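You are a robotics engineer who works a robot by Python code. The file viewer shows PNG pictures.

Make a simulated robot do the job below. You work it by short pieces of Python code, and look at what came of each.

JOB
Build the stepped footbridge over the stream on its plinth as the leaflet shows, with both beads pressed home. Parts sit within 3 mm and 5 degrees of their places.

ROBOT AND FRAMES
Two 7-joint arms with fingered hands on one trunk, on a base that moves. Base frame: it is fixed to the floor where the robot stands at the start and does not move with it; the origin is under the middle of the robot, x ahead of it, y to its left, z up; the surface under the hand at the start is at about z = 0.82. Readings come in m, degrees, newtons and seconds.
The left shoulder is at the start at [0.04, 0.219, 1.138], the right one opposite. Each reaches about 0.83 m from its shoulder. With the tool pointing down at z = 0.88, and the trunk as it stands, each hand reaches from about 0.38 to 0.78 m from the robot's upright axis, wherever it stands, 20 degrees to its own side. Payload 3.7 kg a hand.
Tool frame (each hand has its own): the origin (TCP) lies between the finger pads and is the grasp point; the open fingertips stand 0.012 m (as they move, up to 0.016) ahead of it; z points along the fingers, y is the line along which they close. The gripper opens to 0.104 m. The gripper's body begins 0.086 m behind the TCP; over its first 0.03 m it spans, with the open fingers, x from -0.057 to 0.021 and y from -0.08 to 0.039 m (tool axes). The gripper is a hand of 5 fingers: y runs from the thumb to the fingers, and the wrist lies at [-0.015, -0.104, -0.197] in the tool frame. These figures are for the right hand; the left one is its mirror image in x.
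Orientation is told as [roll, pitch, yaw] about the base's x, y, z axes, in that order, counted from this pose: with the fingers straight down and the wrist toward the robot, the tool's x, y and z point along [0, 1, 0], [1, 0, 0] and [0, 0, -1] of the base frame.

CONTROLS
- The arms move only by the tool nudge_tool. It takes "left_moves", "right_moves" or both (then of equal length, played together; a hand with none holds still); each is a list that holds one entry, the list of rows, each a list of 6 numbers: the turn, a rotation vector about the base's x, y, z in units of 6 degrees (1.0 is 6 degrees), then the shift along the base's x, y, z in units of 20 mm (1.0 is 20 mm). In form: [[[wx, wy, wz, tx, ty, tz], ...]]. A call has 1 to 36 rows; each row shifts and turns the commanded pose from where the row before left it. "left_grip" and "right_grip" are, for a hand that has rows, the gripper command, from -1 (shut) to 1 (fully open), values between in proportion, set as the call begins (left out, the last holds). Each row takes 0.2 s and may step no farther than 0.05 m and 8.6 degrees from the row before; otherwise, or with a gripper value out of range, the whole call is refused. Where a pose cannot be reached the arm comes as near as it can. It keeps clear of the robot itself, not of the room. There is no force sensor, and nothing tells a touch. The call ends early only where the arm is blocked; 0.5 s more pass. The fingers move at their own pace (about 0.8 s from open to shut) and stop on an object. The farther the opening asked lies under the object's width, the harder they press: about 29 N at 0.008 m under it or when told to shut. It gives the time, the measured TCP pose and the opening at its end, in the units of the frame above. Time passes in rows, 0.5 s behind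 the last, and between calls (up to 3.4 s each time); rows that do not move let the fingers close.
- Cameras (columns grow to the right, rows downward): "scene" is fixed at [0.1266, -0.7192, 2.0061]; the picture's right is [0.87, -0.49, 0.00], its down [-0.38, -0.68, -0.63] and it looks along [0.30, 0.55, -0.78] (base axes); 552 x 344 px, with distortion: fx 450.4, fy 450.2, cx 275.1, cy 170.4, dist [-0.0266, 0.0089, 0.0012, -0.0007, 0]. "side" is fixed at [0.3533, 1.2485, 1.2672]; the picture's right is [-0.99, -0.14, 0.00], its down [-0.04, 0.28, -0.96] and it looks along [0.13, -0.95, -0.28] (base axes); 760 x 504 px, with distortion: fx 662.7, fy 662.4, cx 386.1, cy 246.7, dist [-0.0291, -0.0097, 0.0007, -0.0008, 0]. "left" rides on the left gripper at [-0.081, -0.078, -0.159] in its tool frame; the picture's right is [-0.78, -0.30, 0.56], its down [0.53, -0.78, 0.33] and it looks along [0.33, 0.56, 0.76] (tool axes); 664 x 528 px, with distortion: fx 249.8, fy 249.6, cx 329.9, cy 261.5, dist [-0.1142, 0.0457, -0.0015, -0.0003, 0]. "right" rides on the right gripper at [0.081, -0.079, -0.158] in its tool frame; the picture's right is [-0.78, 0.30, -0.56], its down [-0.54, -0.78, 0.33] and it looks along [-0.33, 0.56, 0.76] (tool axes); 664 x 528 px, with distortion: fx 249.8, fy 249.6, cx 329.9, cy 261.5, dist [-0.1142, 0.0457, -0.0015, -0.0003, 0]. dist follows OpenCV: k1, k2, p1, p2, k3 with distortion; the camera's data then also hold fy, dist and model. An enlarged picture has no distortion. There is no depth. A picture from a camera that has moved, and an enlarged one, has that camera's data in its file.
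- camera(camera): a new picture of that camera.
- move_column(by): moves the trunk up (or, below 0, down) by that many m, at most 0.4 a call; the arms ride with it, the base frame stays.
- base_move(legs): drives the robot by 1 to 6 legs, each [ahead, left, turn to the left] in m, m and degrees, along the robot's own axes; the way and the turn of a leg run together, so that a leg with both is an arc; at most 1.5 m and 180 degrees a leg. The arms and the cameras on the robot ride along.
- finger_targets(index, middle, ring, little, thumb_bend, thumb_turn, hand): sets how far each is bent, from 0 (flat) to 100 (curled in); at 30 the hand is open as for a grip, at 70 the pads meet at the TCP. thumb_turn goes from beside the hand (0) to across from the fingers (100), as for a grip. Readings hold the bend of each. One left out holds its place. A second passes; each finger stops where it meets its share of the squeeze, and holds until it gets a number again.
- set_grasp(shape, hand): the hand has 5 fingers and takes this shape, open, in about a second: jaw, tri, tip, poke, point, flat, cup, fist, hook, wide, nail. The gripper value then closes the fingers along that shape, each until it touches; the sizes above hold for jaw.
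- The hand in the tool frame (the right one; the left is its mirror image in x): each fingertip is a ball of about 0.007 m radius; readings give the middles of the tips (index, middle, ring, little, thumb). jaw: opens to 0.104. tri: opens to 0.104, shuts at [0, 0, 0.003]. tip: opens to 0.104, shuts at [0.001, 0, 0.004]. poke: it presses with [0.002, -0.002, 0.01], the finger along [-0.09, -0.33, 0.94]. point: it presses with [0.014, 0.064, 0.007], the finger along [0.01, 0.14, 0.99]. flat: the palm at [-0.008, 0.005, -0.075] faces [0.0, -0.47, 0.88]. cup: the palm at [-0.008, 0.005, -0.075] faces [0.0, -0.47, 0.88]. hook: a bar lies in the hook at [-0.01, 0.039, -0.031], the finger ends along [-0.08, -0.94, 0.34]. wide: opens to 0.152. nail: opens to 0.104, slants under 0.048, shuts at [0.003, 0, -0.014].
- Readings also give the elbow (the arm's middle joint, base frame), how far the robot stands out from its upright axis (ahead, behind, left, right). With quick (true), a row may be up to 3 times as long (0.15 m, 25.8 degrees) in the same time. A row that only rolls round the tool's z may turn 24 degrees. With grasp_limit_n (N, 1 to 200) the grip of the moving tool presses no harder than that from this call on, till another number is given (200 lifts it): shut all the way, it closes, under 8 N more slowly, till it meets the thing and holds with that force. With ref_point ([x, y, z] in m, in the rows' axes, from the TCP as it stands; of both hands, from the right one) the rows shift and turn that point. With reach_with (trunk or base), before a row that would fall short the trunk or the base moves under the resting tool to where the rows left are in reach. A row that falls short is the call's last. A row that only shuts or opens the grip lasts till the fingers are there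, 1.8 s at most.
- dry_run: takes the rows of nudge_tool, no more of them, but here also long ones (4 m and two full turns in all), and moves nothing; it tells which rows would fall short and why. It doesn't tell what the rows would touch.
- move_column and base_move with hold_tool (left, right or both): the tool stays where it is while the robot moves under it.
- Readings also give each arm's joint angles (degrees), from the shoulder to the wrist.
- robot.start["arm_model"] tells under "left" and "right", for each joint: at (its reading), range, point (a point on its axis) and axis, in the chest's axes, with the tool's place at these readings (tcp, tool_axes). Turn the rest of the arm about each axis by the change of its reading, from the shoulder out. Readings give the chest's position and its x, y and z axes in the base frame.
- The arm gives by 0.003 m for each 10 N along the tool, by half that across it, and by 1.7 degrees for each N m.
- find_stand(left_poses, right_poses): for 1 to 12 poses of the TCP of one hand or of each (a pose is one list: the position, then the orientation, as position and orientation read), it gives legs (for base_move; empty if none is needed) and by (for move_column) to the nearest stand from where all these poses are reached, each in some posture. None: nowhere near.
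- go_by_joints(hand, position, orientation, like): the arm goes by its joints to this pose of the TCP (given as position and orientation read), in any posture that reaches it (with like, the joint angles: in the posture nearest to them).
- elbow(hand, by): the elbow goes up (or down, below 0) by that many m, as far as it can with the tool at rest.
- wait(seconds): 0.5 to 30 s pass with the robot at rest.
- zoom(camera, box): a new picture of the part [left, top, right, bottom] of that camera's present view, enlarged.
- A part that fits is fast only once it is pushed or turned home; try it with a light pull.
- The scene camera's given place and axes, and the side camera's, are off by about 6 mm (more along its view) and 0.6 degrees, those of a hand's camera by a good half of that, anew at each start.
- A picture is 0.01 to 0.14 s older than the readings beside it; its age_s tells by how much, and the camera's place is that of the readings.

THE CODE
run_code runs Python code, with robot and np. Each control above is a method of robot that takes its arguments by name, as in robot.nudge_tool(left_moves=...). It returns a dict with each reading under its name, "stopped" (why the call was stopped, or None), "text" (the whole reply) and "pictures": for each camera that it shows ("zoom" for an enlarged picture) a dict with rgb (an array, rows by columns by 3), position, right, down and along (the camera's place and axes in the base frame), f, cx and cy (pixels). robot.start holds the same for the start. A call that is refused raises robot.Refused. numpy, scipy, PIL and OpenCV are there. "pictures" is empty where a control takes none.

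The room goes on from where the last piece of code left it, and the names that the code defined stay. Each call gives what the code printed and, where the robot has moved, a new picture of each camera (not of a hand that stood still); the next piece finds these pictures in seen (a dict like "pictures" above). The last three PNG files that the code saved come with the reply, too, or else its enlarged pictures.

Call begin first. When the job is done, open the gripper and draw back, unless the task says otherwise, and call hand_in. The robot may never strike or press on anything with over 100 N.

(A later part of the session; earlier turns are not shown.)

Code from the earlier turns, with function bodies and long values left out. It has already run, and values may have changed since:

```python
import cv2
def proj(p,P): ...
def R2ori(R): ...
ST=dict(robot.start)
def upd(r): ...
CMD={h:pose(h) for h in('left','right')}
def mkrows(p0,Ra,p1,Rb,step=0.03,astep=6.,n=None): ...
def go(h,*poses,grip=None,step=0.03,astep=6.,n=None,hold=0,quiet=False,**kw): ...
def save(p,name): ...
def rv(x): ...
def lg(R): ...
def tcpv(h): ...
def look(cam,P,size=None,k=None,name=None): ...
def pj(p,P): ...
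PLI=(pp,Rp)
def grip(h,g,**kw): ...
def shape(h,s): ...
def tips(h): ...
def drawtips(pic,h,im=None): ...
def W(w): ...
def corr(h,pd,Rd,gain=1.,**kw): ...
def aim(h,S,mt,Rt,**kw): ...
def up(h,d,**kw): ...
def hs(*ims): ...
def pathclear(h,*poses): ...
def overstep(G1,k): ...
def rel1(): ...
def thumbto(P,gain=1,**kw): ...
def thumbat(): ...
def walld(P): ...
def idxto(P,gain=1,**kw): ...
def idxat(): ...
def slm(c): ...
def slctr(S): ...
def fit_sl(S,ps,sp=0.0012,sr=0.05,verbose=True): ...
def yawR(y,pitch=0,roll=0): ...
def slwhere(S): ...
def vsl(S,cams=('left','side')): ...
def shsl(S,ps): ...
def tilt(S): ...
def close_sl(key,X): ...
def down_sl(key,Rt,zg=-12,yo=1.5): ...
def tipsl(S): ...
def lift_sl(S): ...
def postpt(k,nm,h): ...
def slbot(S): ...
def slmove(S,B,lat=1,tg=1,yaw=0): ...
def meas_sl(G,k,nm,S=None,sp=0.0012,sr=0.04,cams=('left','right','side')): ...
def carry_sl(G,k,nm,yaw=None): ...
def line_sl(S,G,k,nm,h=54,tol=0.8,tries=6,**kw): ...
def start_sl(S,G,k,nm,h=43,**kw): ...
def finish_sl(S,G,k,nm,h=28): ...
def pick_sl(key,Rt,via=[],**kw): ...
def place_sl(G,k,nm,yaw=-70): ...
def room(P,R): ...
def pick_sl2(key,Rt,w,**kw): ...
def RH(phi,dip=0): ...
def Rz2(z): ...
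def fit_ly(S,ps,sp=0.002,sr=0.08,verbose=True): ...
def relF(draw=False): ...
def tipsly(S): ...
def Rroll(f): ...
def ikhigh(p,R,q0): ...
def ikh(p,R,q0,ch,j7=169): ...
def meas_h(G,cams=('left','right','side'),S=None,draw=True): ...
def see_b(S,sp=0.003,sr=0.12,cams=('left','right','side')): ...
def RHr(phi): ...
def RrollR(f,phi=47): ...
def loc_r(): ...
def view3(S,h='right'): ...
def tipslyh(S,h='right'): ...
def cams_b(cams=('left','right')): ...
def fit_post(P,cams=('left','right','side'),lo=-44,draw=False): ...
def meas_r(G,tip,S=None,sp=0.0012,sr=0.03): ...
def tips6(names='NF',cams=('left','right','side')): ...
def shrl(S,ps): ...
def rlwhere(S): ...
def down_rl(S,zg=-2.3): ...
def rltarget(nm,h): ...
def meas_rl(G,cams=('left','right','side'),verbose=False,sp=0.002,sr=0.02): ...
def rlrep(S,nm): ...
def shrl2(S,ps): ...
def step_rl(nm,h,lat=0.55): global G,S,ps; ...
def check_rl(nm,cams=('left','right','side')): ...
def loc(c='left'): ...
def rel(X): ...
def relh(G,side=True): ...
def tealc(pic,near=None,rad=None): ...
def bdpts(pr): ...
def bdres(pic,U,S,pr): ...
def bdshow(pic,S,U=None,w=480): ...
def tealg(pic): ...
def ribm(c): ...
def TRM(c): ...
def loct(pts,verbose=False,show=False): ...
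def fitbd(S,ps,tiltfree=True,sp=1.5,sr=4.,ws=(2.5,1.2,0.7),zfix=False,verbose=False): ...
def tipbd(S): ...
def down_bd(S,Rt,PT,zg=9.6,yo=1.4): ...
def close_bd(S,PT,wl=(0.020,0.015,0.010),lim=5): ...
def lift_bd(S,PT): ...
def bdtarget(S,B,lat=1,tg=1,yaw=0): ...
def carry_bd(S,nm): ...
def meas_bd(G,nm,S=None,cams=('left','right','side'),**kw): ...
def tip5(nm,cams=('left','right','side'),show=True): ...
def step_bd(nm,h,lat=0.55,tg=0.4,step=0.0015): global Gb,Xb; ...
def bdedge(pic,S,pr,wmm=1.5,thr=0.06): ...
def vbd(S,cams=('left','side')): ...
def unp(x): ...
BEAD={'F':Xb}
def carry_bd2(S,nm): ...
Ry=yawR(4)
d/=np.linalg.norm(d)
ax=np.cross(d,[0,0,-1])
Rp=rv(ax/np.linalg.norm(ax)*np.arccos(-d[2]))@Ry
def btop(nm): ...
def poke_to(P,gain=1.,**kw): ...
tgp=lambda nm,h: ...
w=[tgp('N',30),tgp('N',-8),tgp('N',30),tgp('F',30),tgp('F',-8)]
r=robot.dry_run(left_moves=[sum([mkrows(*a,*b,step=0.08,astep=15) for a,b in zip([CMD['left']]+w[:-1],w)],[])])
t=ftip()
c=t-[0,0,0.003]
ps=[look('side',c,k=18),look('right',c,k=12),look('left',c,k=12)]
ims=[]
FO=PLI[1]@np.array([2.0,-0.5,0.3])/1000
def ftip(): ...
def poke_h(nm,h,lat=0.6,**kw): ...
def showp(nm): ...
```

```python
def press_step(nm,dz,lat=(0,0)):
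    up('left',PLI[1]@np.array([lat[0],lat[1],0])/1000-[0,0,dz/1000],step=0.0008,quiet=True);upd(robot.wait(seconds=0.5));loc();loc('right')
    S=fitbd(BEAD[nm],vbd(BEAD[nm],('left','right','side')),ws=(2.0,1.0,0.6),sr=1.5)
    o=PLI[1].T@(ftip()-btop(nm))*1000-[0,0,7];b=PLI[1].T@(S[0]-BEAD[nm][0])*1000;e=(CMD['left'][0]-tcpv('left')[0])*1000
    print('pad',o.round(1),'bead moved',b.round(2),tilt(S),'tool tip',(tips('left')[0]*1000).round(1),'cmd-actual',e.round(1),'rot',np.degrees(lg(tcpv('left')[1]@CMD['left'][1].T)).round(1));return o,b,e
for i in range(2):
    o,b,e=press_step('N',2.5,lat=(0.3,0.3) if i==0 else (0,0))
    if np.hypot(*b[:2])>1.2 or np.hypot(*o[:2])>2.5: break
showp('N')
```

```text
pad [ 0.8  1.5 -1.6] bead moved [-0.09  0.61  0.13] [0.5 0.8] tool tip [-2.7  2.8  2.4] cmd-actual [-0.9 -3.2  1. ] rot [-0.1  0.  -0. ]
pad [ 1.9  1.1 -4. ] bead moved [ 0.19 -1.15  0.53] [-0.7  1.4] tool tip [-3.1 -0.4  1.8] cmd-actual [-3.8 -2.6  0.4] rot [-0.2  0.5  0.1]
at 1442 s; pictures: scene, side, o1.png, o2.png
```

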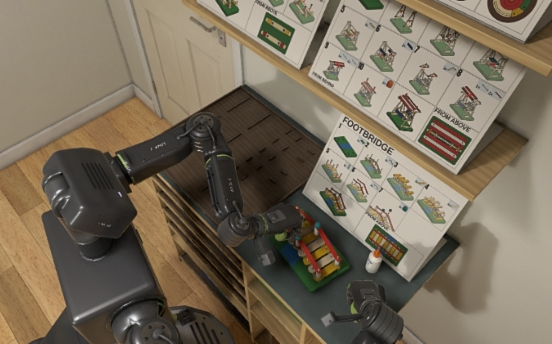

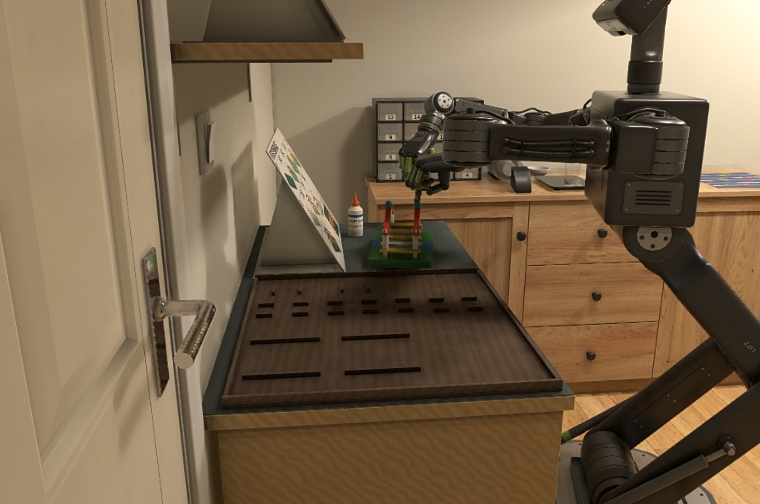

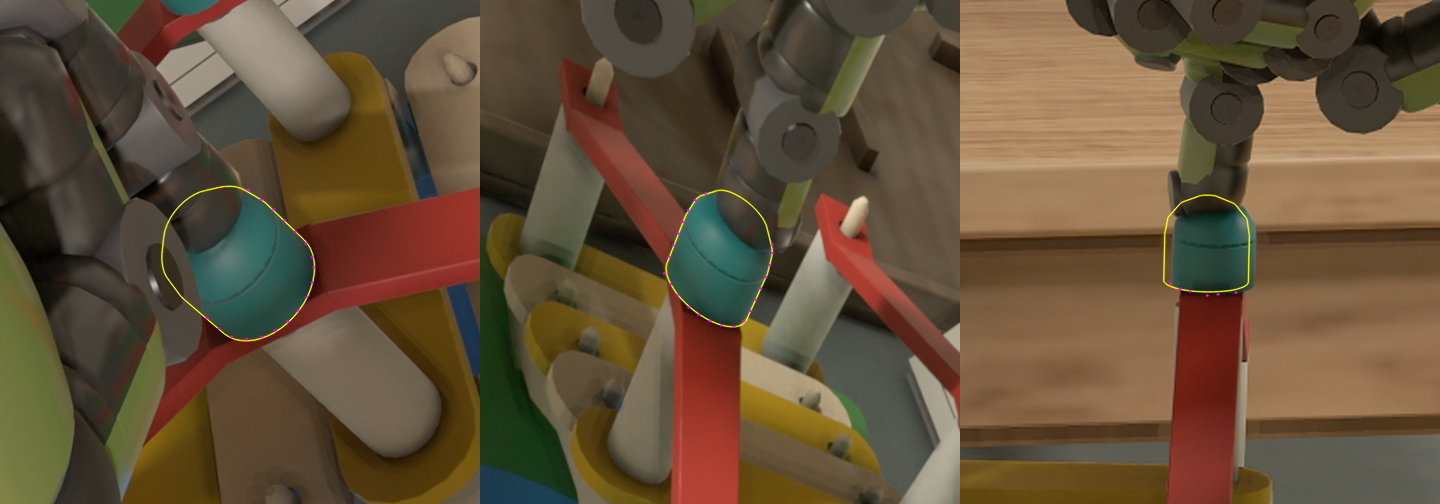

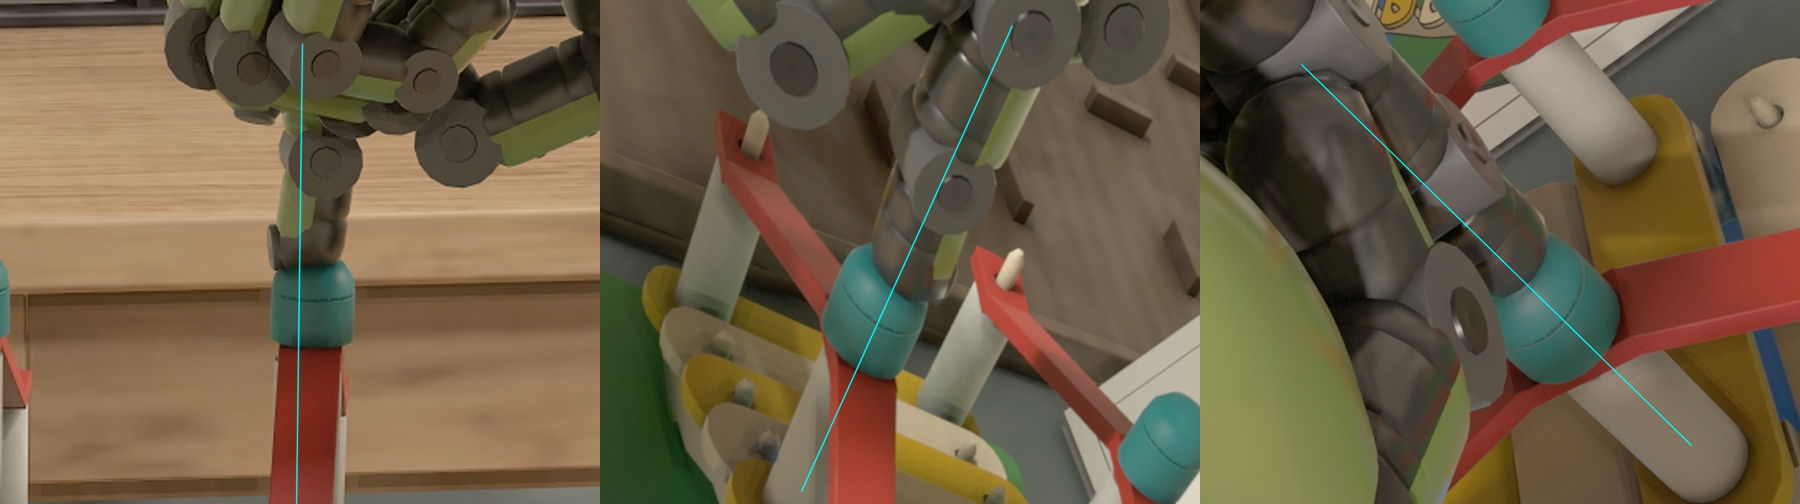

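```python
up('left',0.012,step=0.002,quiet=True);loc();loc('right')
def beadnow(nm,cams=('left','right','side')):
    S=fitbd(BEAD[nm],vbd(BEAD[nm],cams),ws=(3.0,1.5,0.8,0.6),sr=2,sp=2,verbose=True);print(nm,'bead in plinth',(PLI[1].T@(S[0]-PLI[0])*1000).round(2),tilt(S));return S
print('before',[(PLI[1].T@(BEAD[n][0]-PLI[0])*1000).round(2) for n in 'FN'])
SF=beadnow('F');SN=beadnow('N')
print((PLI[1].T@(ftip()-btop('N'))*1000-[0,0,7]).round(1),(tips('left')[0]*1000).round(1),((CMD['left'][0]-tcpv('left')[0])*1000).round(1));showp('N')
```

```text
before [array([-0.21, 33.22, 86.28]), array([  0.06, -31.66,  86.4 ])]
bead inl [(68, 88), (47, 90), (76, 90)] d [-0.88  0.09  0.09 -2.69  0.2 ]
F bead in plinth [ 0.02 32.3  86.37] [0.1 1.7]
bead inl [(77, 84), (54, 90), (59, 85)] d [ 0.25  0.21  0.28 -1.06 -0.11]
N bead in plinth [  0.02 -31.39  86.68] [0.4 1.5]
[ 0.9 -1.   5.4] [-2.3 -0.9  3.5] [-1.5 -2.9  1.1]
at 1443 s; pictures: scene, left, side, o1.png, o2.png
```

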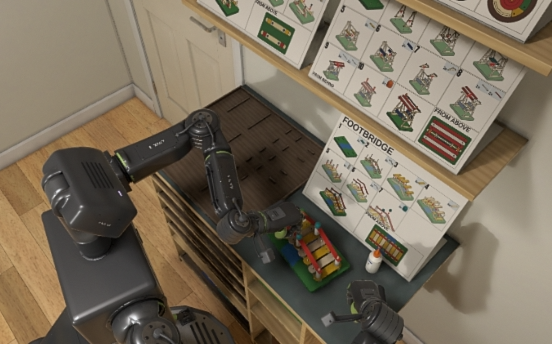

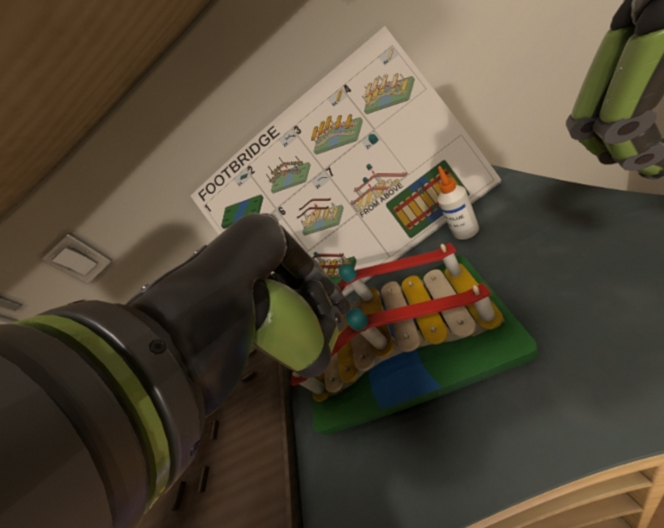

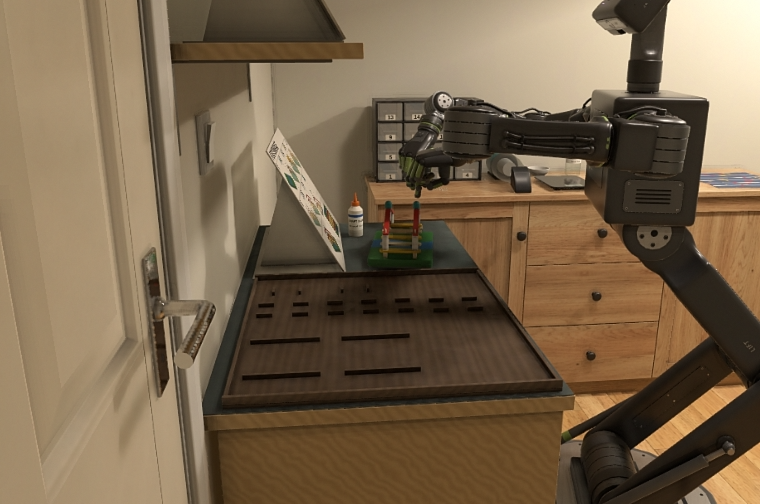

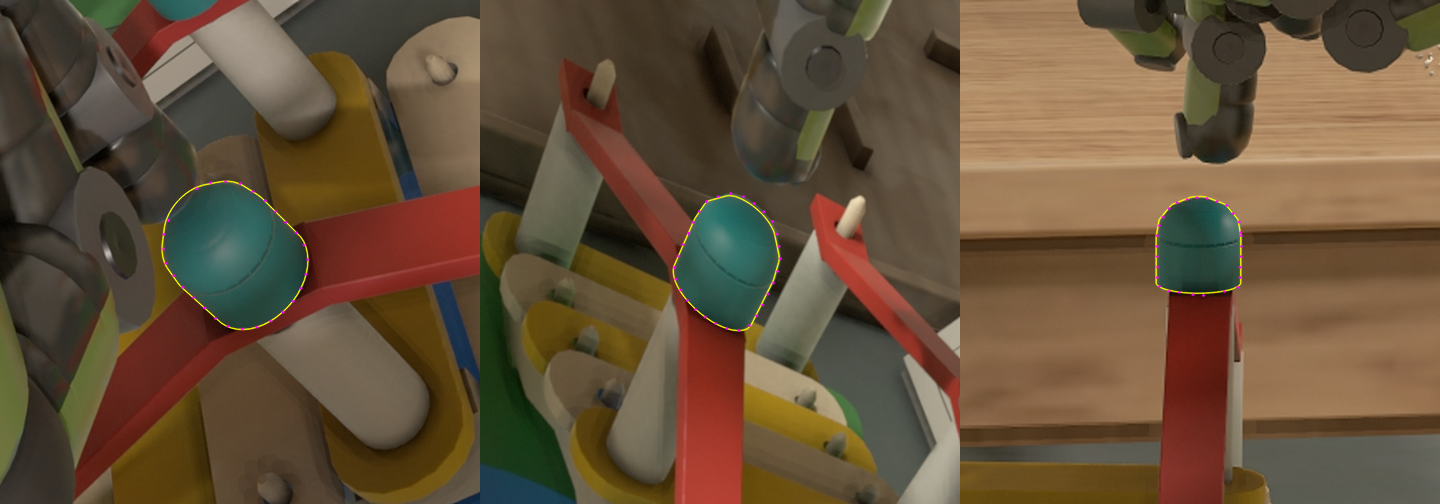

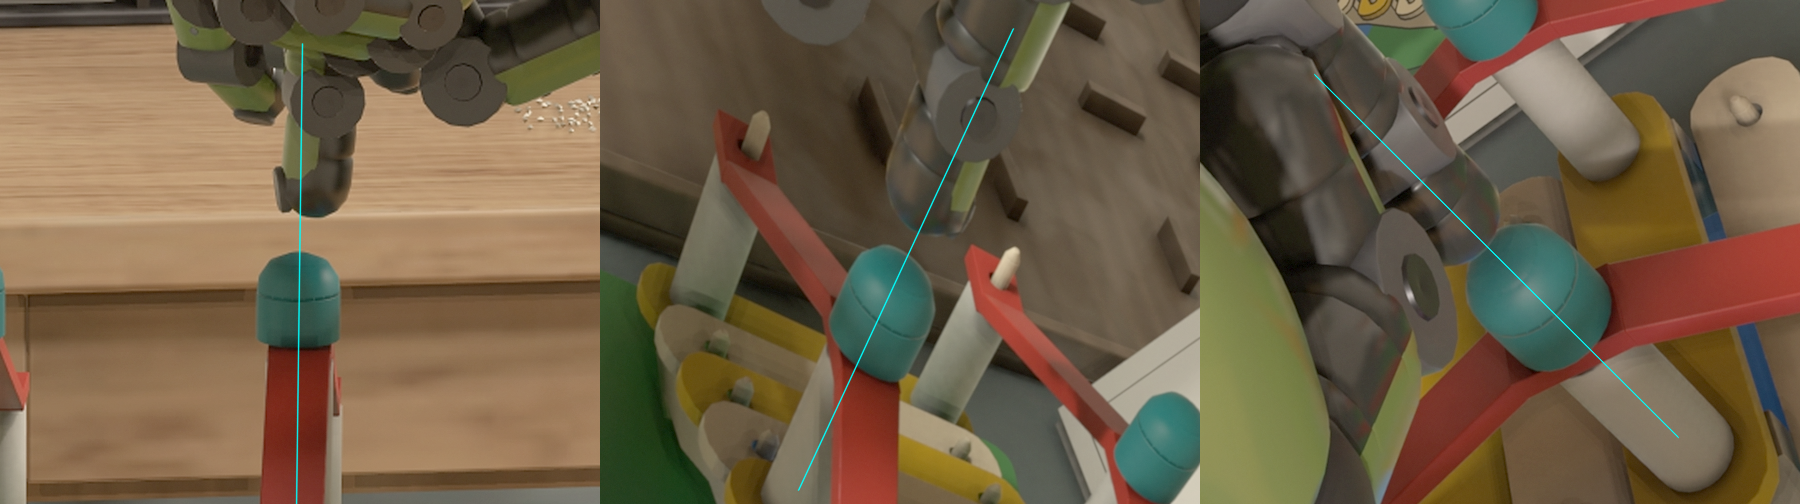

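```python
BEAD['F']=(SF[0],np.eye(3));BEAD['N']=(np.r_[SN[0][:2],BEAD['N'][0][2]],np.eye(3))
STRIP=[]
def snap(nm):
    c=btop(nm);out=[]
    for q in (look('side',c-[0,0,0.004],k=12),look('right',c,0.022)):
        im=np.clip(255*(q['rgb']/255.)**0.65,0,255).astype(np.uint8)
        a,b=proj(q,btop(nm)-[0,0,0.05]),proj(q,btop(nm)+[0,0,0.04]);cv2.line(im,tuple(a.astype(int)),tuple(b.astype(int)),(0,255,255),1,cv2.LINE_AA)
        out.append(im[50:450,(im.shape[1]-320)//2:][:,:320])
    STRIP.append(np.vstack(out));save(hs(*STRIP[-6:]),'o2.png')
o,b,e=press_step('N',6.0,lat=(-0.6,0.5));snap('N')
for i in range(2):
    o,b,e=press_step('N',2.5);snap('N')
    if np.hypot(*b[:2])>1.6 or abs(o[0])>2.5: break
```

```text
pad [ 1.1 -0.7  0.3] bead moved [ 0.04 -0.02  0.28] [0.4 1.5] tool tip [-3.1 -0.1  2.2] cmd-actual [-1.4 -2.7  1.8] rot [ 0.  -0.1 -0.1]
pad [-0.   1.3 -2.1] bead moved [-0.22  0.88  0.1 ] [-0.2  1.2] tool tip [-1.8  0.8  3.1] cmd-actual [-2.1 -2.7  1.1] rot [-0.  -0.3 -0.1]
pad [-1.1  0.5 -3.1] bead moved [ 0.09 -0.66  0.52] [-0.4  2.1] tool tip [-1.5 -0.1  3.3] cmd-actual [-2.1 -3.5 -0.9] rot [-0.1 -0.   0. ]
at 1449 s; pictures: scene, left, side, o1.png, o2.png
```

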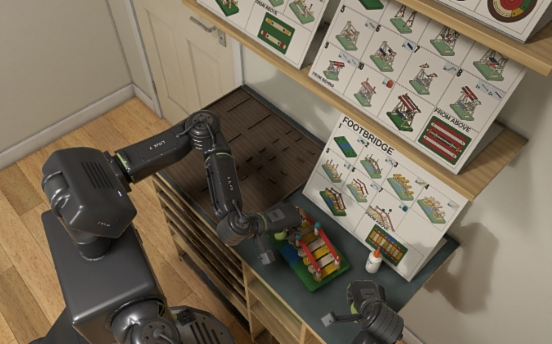

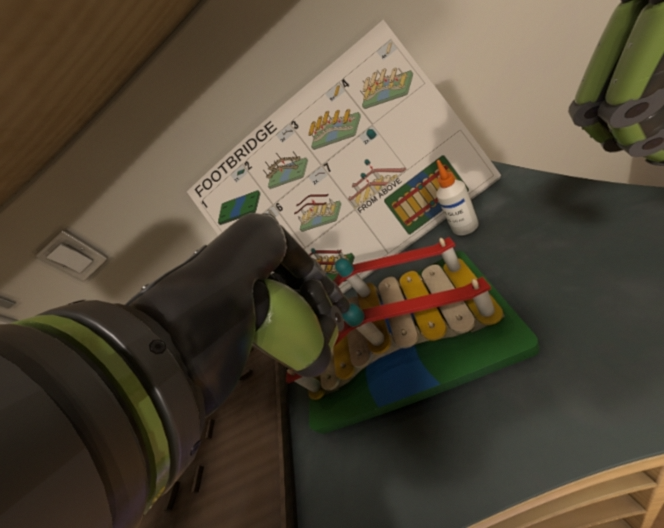

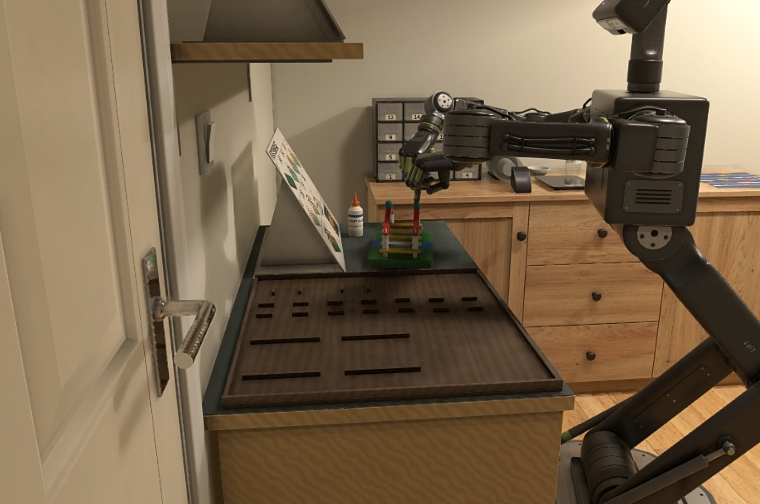

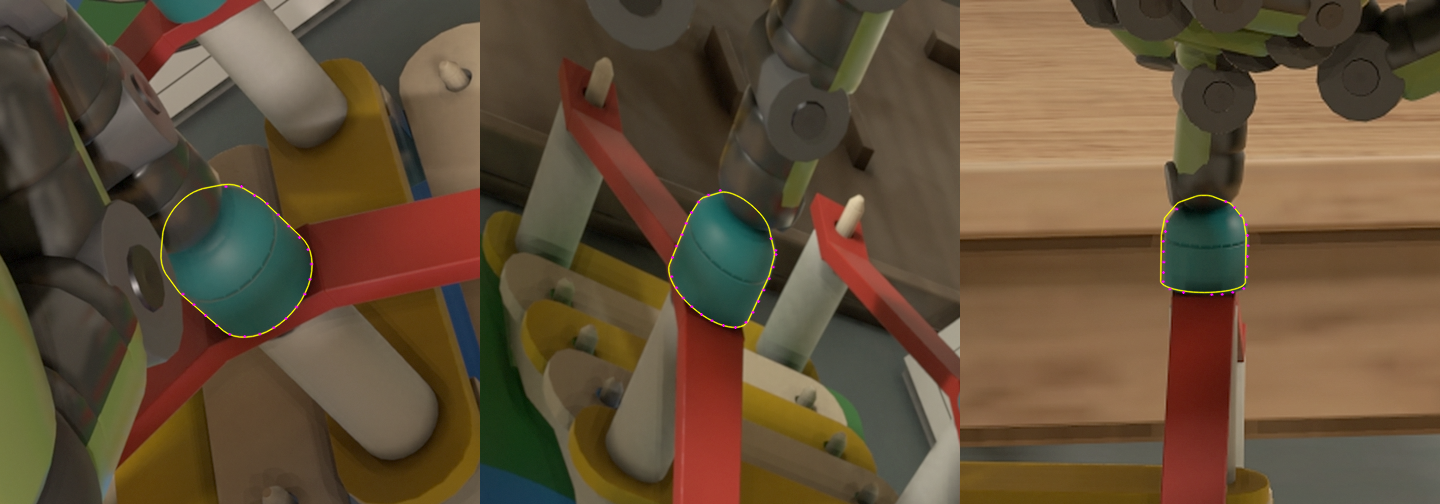

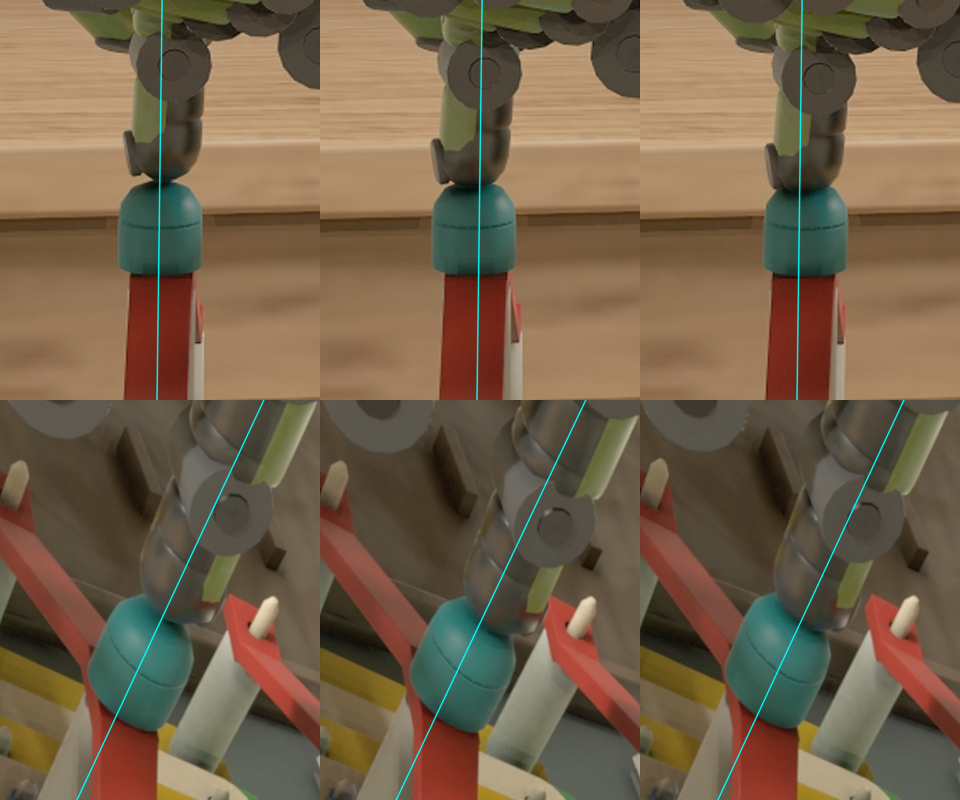

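```python
for i in range(2):
    o,b,e=press_step('N',2.2,lat=(0.2,0.3));snap('N')
    if np.hypot(*b[:2])>1.8 or abs(o[0])>2.5: break
```

```text
pad [ 0.6  2.  -3.3] bead moved [-0.09  0.35  0.15] [0.4 1.8] tool tip [-2.4  1.4  3.5] cmd-actual [-1.8 -2.8 -2.5] rot [-0.1 -0.4  0.1]
pad [ 0.1  1.1 -3.1] bead moved [-0.25  0.75 -0.08] [1.2 1. ] tool tip [-2.1  0.2  2.3] cmd-actual [-2.1 -3.2 -4.3] rot [-0.2 -0.7  0. ]
at 1452 s; pictures: scene, side, o1.png, o2.png
```

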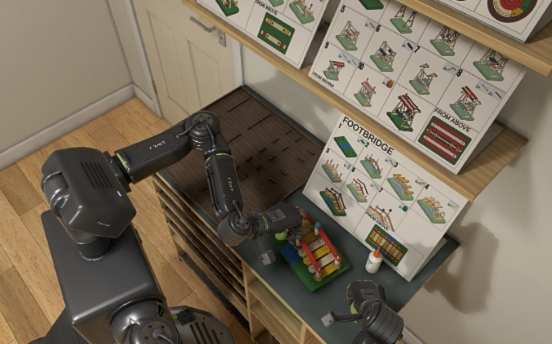

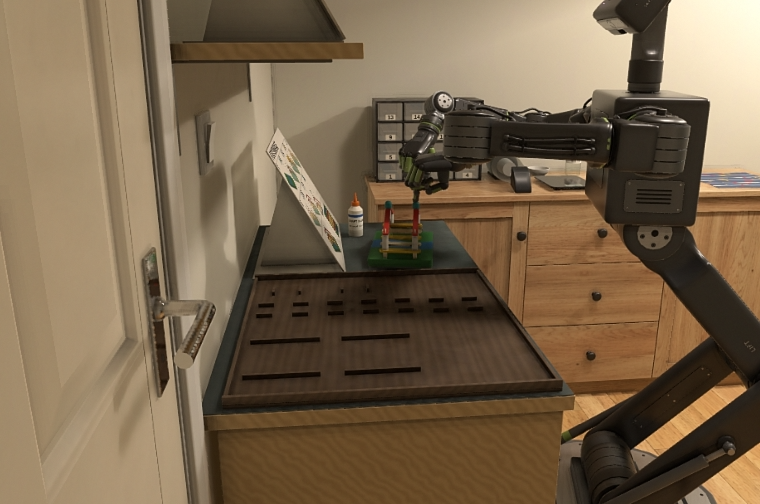

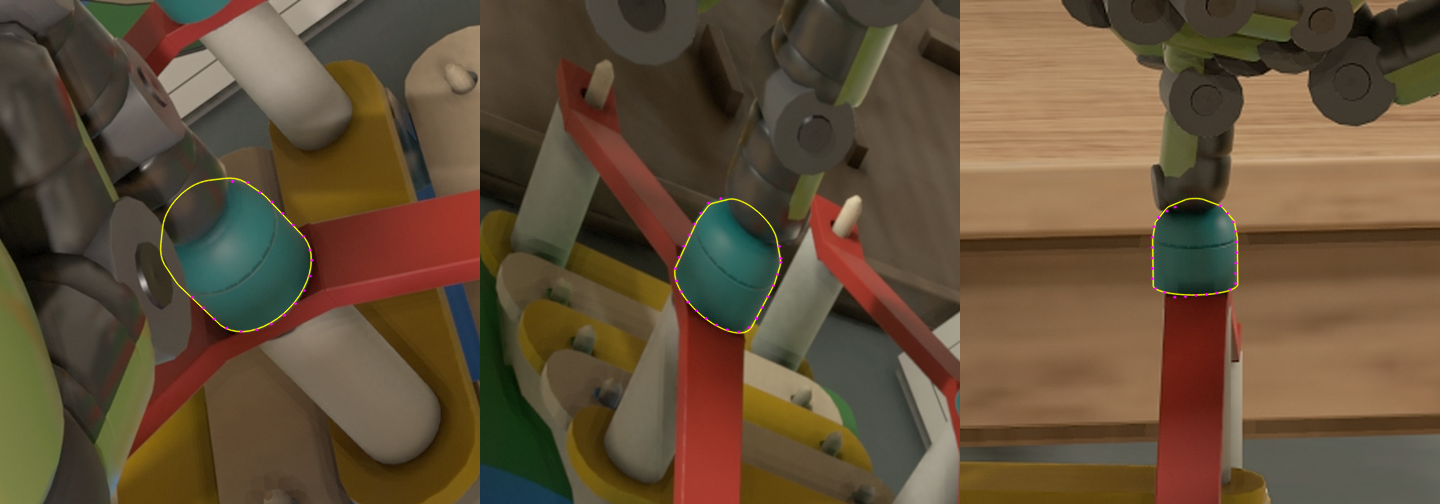

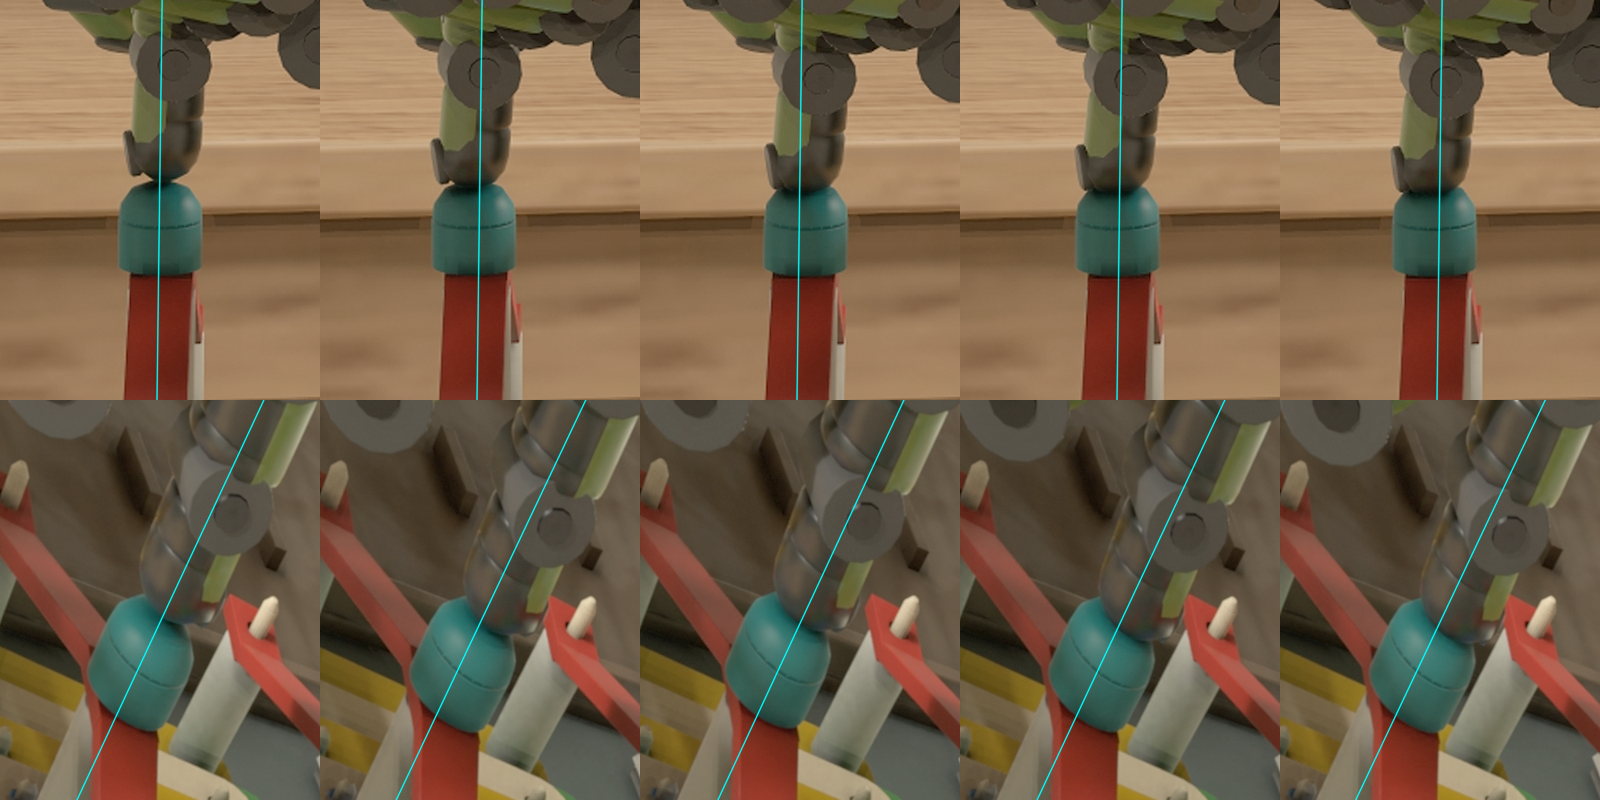

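```python
up('left',0.010,step=0.0015,quiet=True);up('left',0.018,step=0.005,quiet=True);loc()
t=ftip();P=btop('F')+[0,0,0.007+0.014];up('left',P-t,step=0.008,quiet=True);loc()
for i in range(4):
    o=poke_h('F',2.5,step=0.003)
    if np.hypot(*o[:2])<0.7 and o[2]<4: break
loc('right');SN=beadnow('N');STRIP=[];snap('F')
t=ftip();c=t-[0,0,0.003];ps=[look('side',c,k=18),look('right',c,k=12),look('left',c,k=12)];ims=[]
for q in ps:
    im=np.clip(255*(q['rgb']/255.)**0.55,0,255).astype(np.uint8)
    sph=np.array([[np.cos(a)*np.cos(b),np.sin(a)*np.cos(b),np.sin(b)] for a in np.linspace(0,6.28,40) for b in np.linspace(-1.57,1.57,25)])*0.0066
    cv2.polylines(im,[cv2.convexHull((pj(q,t+sph)[0]*8).astype(np.int32))],True,(255,0,255),1,cv2.LINE_AA,3)
    a,b=proj(q,btop('F')-[0,0,0.016]),proj(q,btop('F')+[0,0,0.04]);cv2.line(im,tuple(a.astype(int)),tuple(b.astype(int)),(0,255,255),1,cv2.LINE_AA)
    ims.append(im[:504,(im.shape[1]-640)//2:][:,:640])
save(hs(*ims),'o2.png')
```

```text
pad - bead top [-0.2  1.   4.3] tool tip [-2.1  0.2  2.3] cmd-actual [-2.1 -3.2 -0.3]
pad - bead top [-0.1  0.4  1.9] tool tip [-2.1  0.2  2.3] cmd-actual [-2.1 -3.3  0.4]
bead inl [(82, 89), (69, 90), (71, 83)] d [-0.07  0.38  0.19 -0.62  0.38]
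N bead in plinth [ -0.28 -31.49  86.59] [0.4 0.6]
at 1458 s; pictures: scene, left, side, o1.png, o2.png
```

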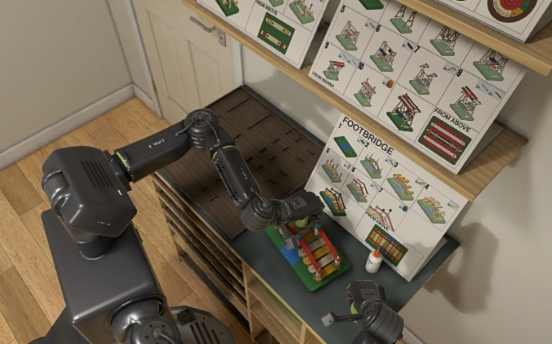

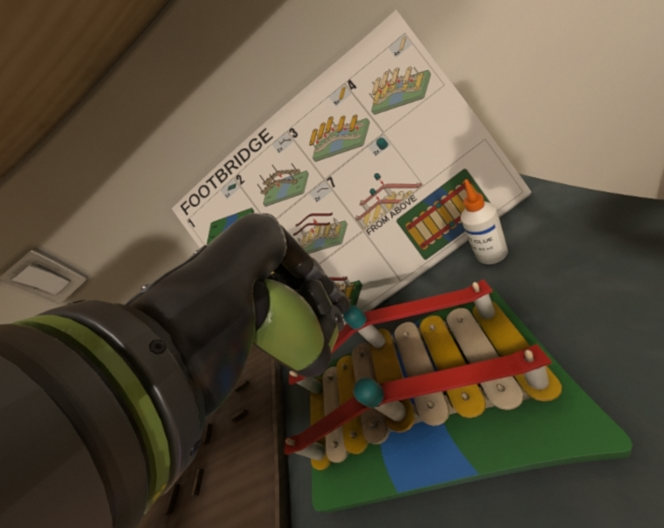

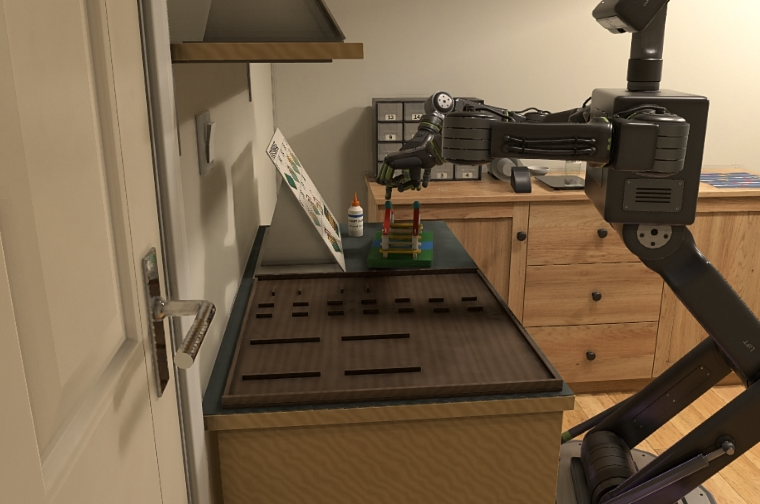

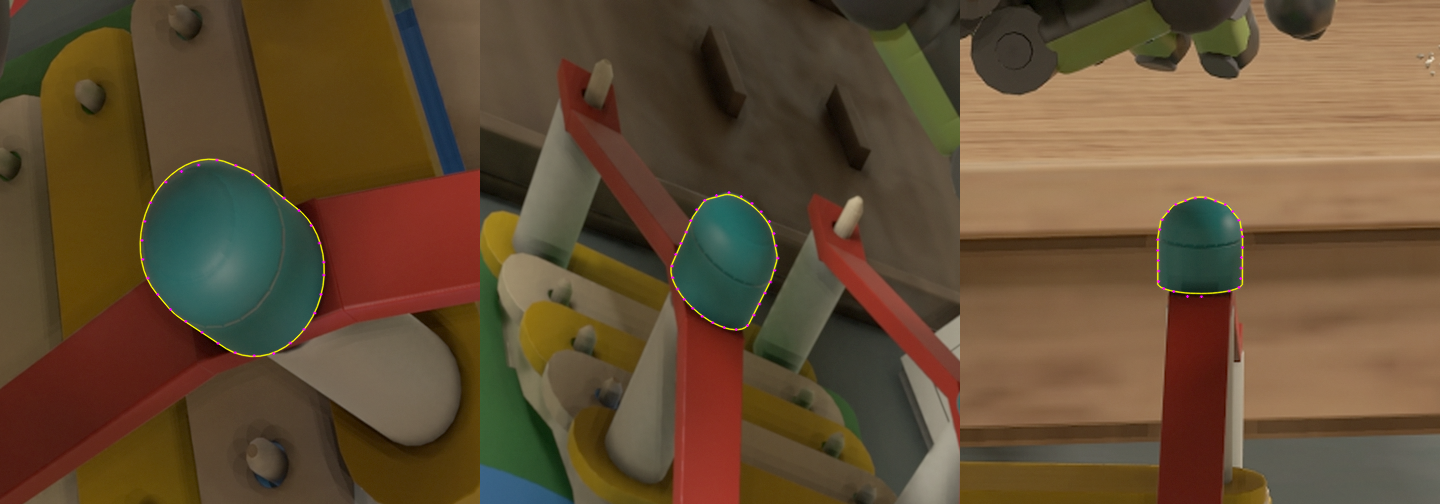

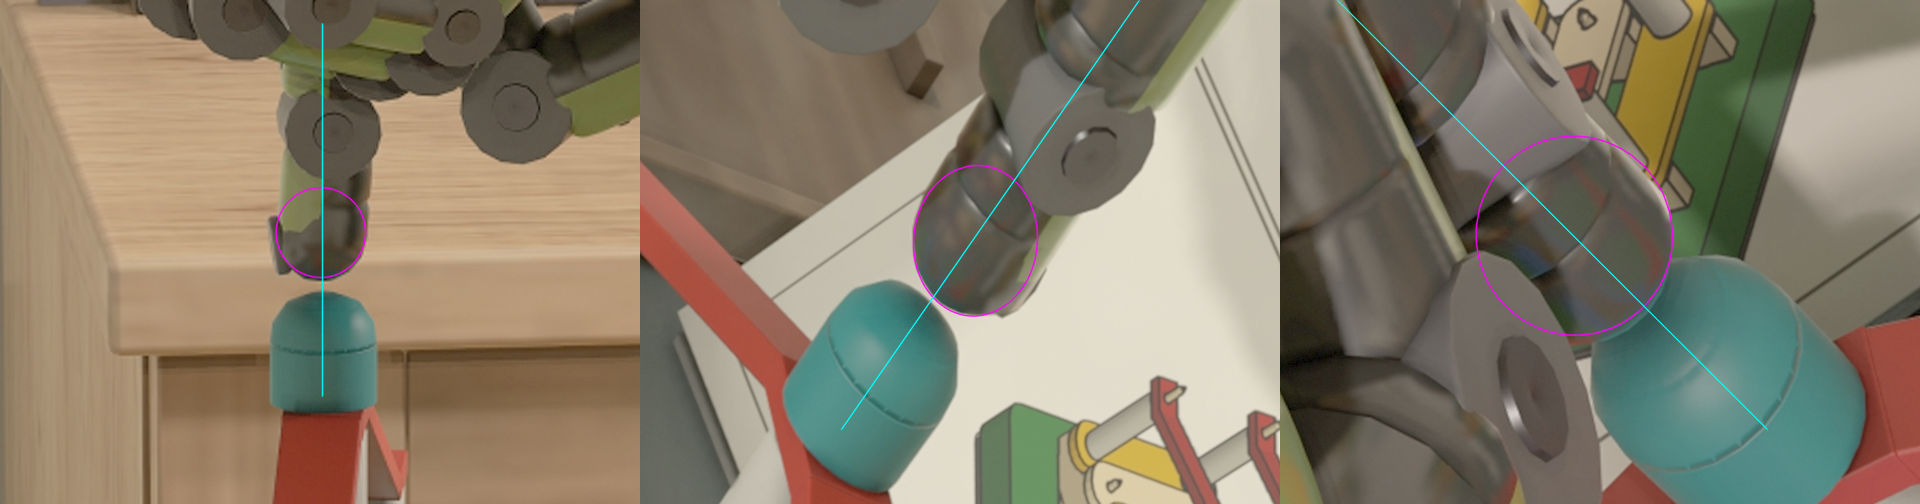

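```python
STRIP=[]
for dz,lat in((2.8,(0,-0.9)),(2.5,(0,0)),(2.2,(0,0)),(2.2,(0,0)),(1.8,(0,0))):
    o,b,e=press_step('F',dz,lat=lat);snap('F')
    if np.hypot(*b[:2])>1.8 or abs(o[0])>2.5 or e[2]<-5.5: break
```

```text
pad [ 0.3 -0.3 -1.3] bead moved [-0.27  0.13 -0.09] [0.3 0.7] tool tip [-2.1  0.2  2.3] cmd-actual [-2.4 -2.9  0.8] rot [-0.1 -0.1 -0. ]
pad [ 0.5  1.5 -3.2] bead moved [-0.53  1.27 -0.22] [0.5 0.2] tool tip [-2.   2.2  4.4] cmd-actual [-1.5 -2.6 -1. ] rot [-0.1 -0.6 -0.2]
pad [-0.6  1.1 -2.3] bead moved [-0.68  0.75 -0.15] [ 0.2 -0.2] tool tip [-1.6  2.5  3.1] cmd-actual [-1.3 -3.3 -2.8] rot [-0.3 -0.6 -0.1]
pad [ 0.4  0.2 -3.9] bead moved [-0.71  0.66 -0.25] [ 0.1 -0.3] tool tip [-2.1  0.8  3.9] cmd-actual [-1.7 -2.8 -4.8] rot [-0.3 -0.8  0. ]
pad [-0.3 -0.  -3.6] bead moved [-0.58  0.21 -0.18] [ 0.1 -0.4] tool tip [-1.6  0.3  3.2] cmd-actual [-2.1 -3.  -6.4] rot [-0.4 -0.8  0. ]
at 1466 s; pictures: scene, left, side, o1.png, o2.png
```

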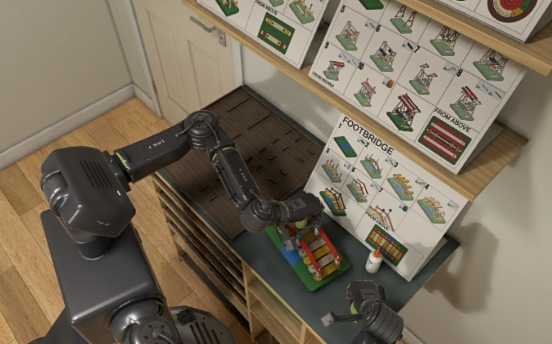

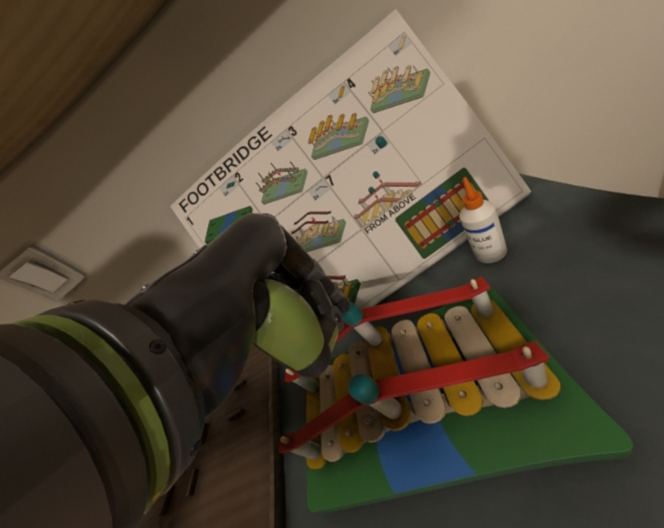

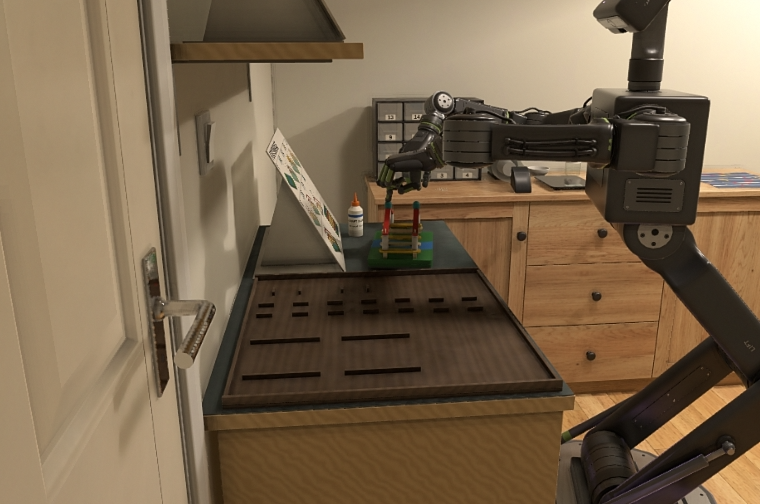

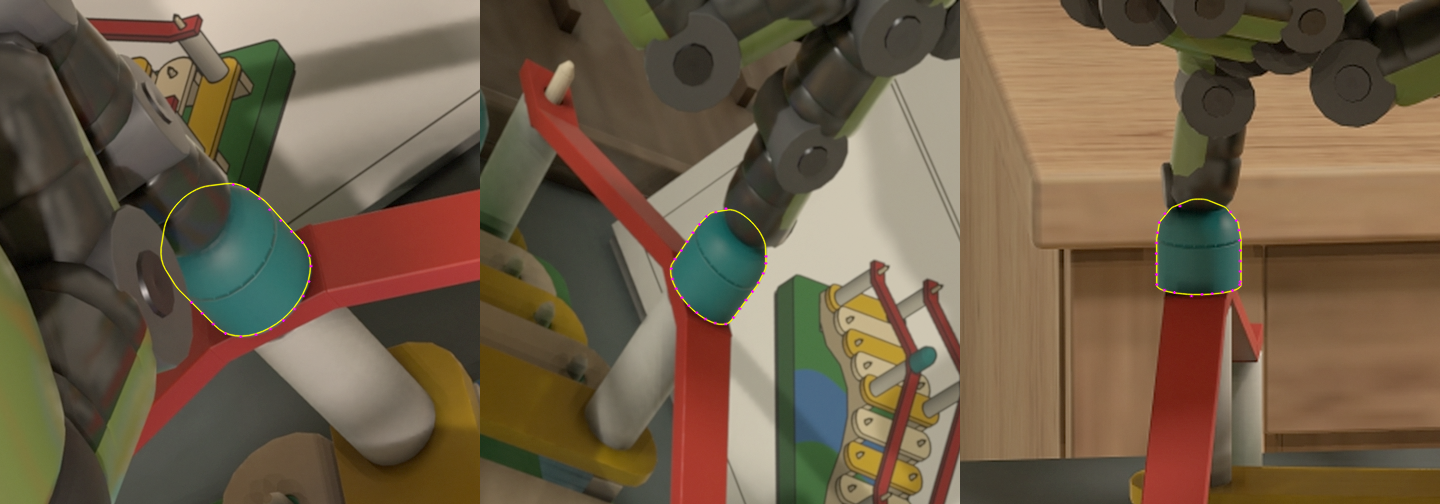

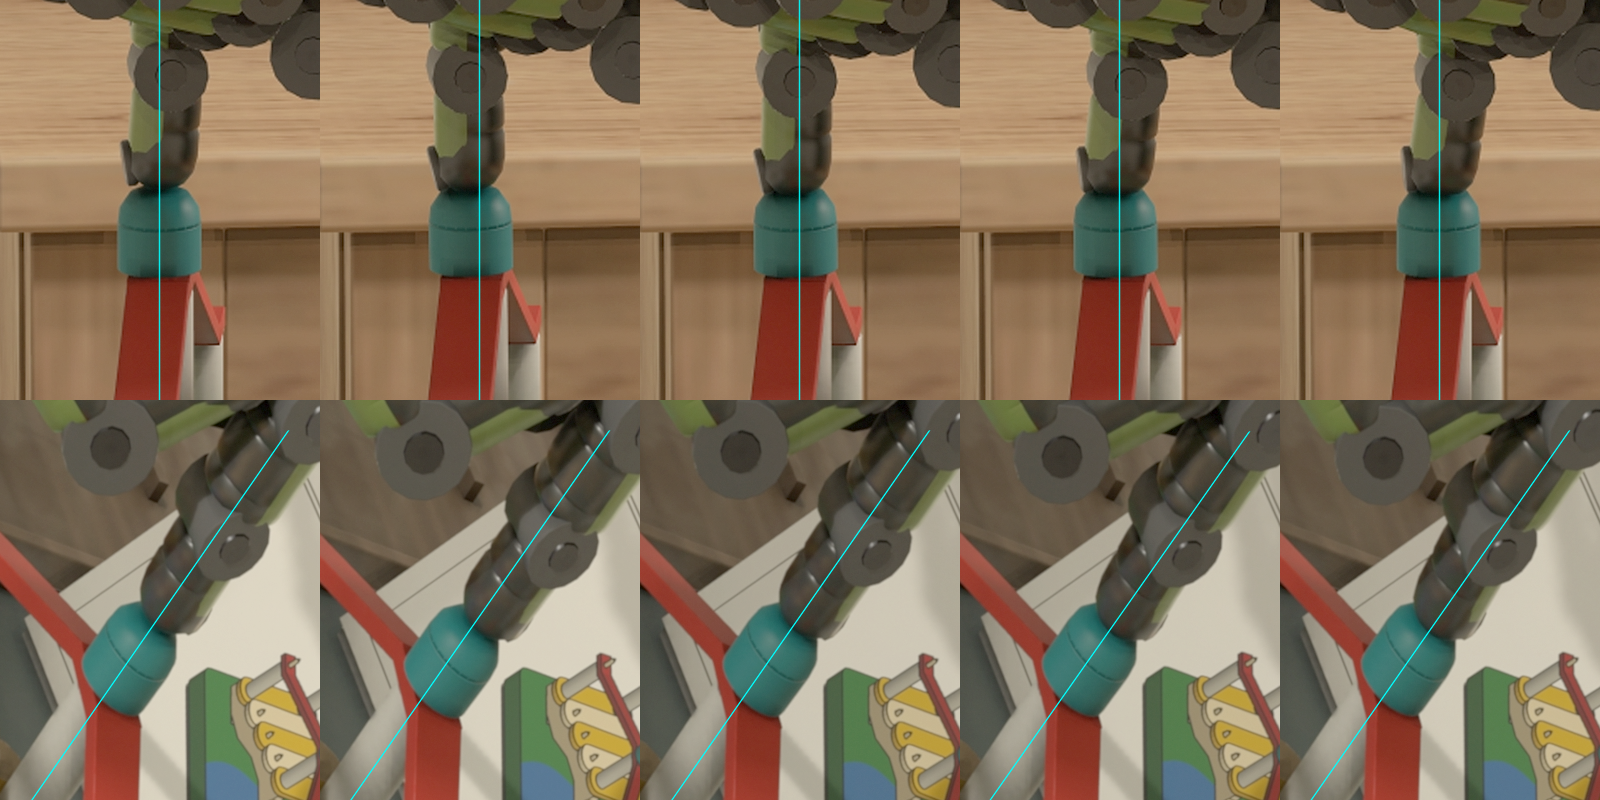

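```python
up('left',0.011,step=0.0015,quiet=True);up('left',0.04,step=0.008,quiet=True)
Rq=yawR(4,-2)
go('left',(CMD['left'][0]+[0,0,0.01],Rq),step=0.01,astep=4,quiet=True)
shape('left','tri');grip('left',W(0.028),grasp_limit_n=2);upd(robot.wait(seconds=0.7))
loc();loc('right');SN=beadnow('N');SF=beadnow('F');BEAD['N']=(SN[0],np.eye(3));BEAD['F']=(SF[0],np.eye(3))
def around(nm,zg=9.6,yo=1.4):
    S=BEAD[nm];off=-yo*Rq[:,1]*[1,1,0]
    for z,g,st in((32,1,0.01),(22,0.9,0.005),(zg+1.5,0.85,0.004),(zg,0.7,0.002)):
        aim('left',S,off+[0,0,z],Rq,gain=g,step=st,quiet=True);loc()
    for i in range(4):
        tp=tipbd(S);m=(tp[:2].mean(0)+tp[2])/2;print(tp.tolist())
        if abs(m[0])<0.8 and abs(m[1]+yo)<0.8 and abs(m[2]-zg)<0.8: break
        aim('left',S,off+[0,0,zg],Rq,gain=0.6,quiet=True);loc()
around('F');loc('right');beadnow('F')
```

```text
bead inl [(86, 88), (63, 88), (76, 89)] d [ 0.1   0.6   0.2  -0.25 -0.23]
N bead in plinth [ -0.53 -31.22  86.6 ] [-0.2  0.2]
bead inl [(88, 90), (65, 89), (82, 88)] d [-0.05  0.48  0.07 -0.66 -0.19]
F bead in plinth [-0.37 32.3  86.44] [-0.2  0.7]
[[9.6, 19.6, 10.2], [-7.8, 20.5, 11.2], [0.8, -22.6, 10.4]]
[[9.1, 19.0, 9.7], [-8.3, 20.0, 10.6], [0.3, -23.1, 9.8]]
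bead inl [(77, 85), (70, 88), (76, 89)] d [-0.04  0.01  0.02 -0.1  -0.11]
F bead in plinth [-0.36 32.27 86.46] [-0.1  0.1]
at 1480 s; pictures: scene, left, side, o1.png
```

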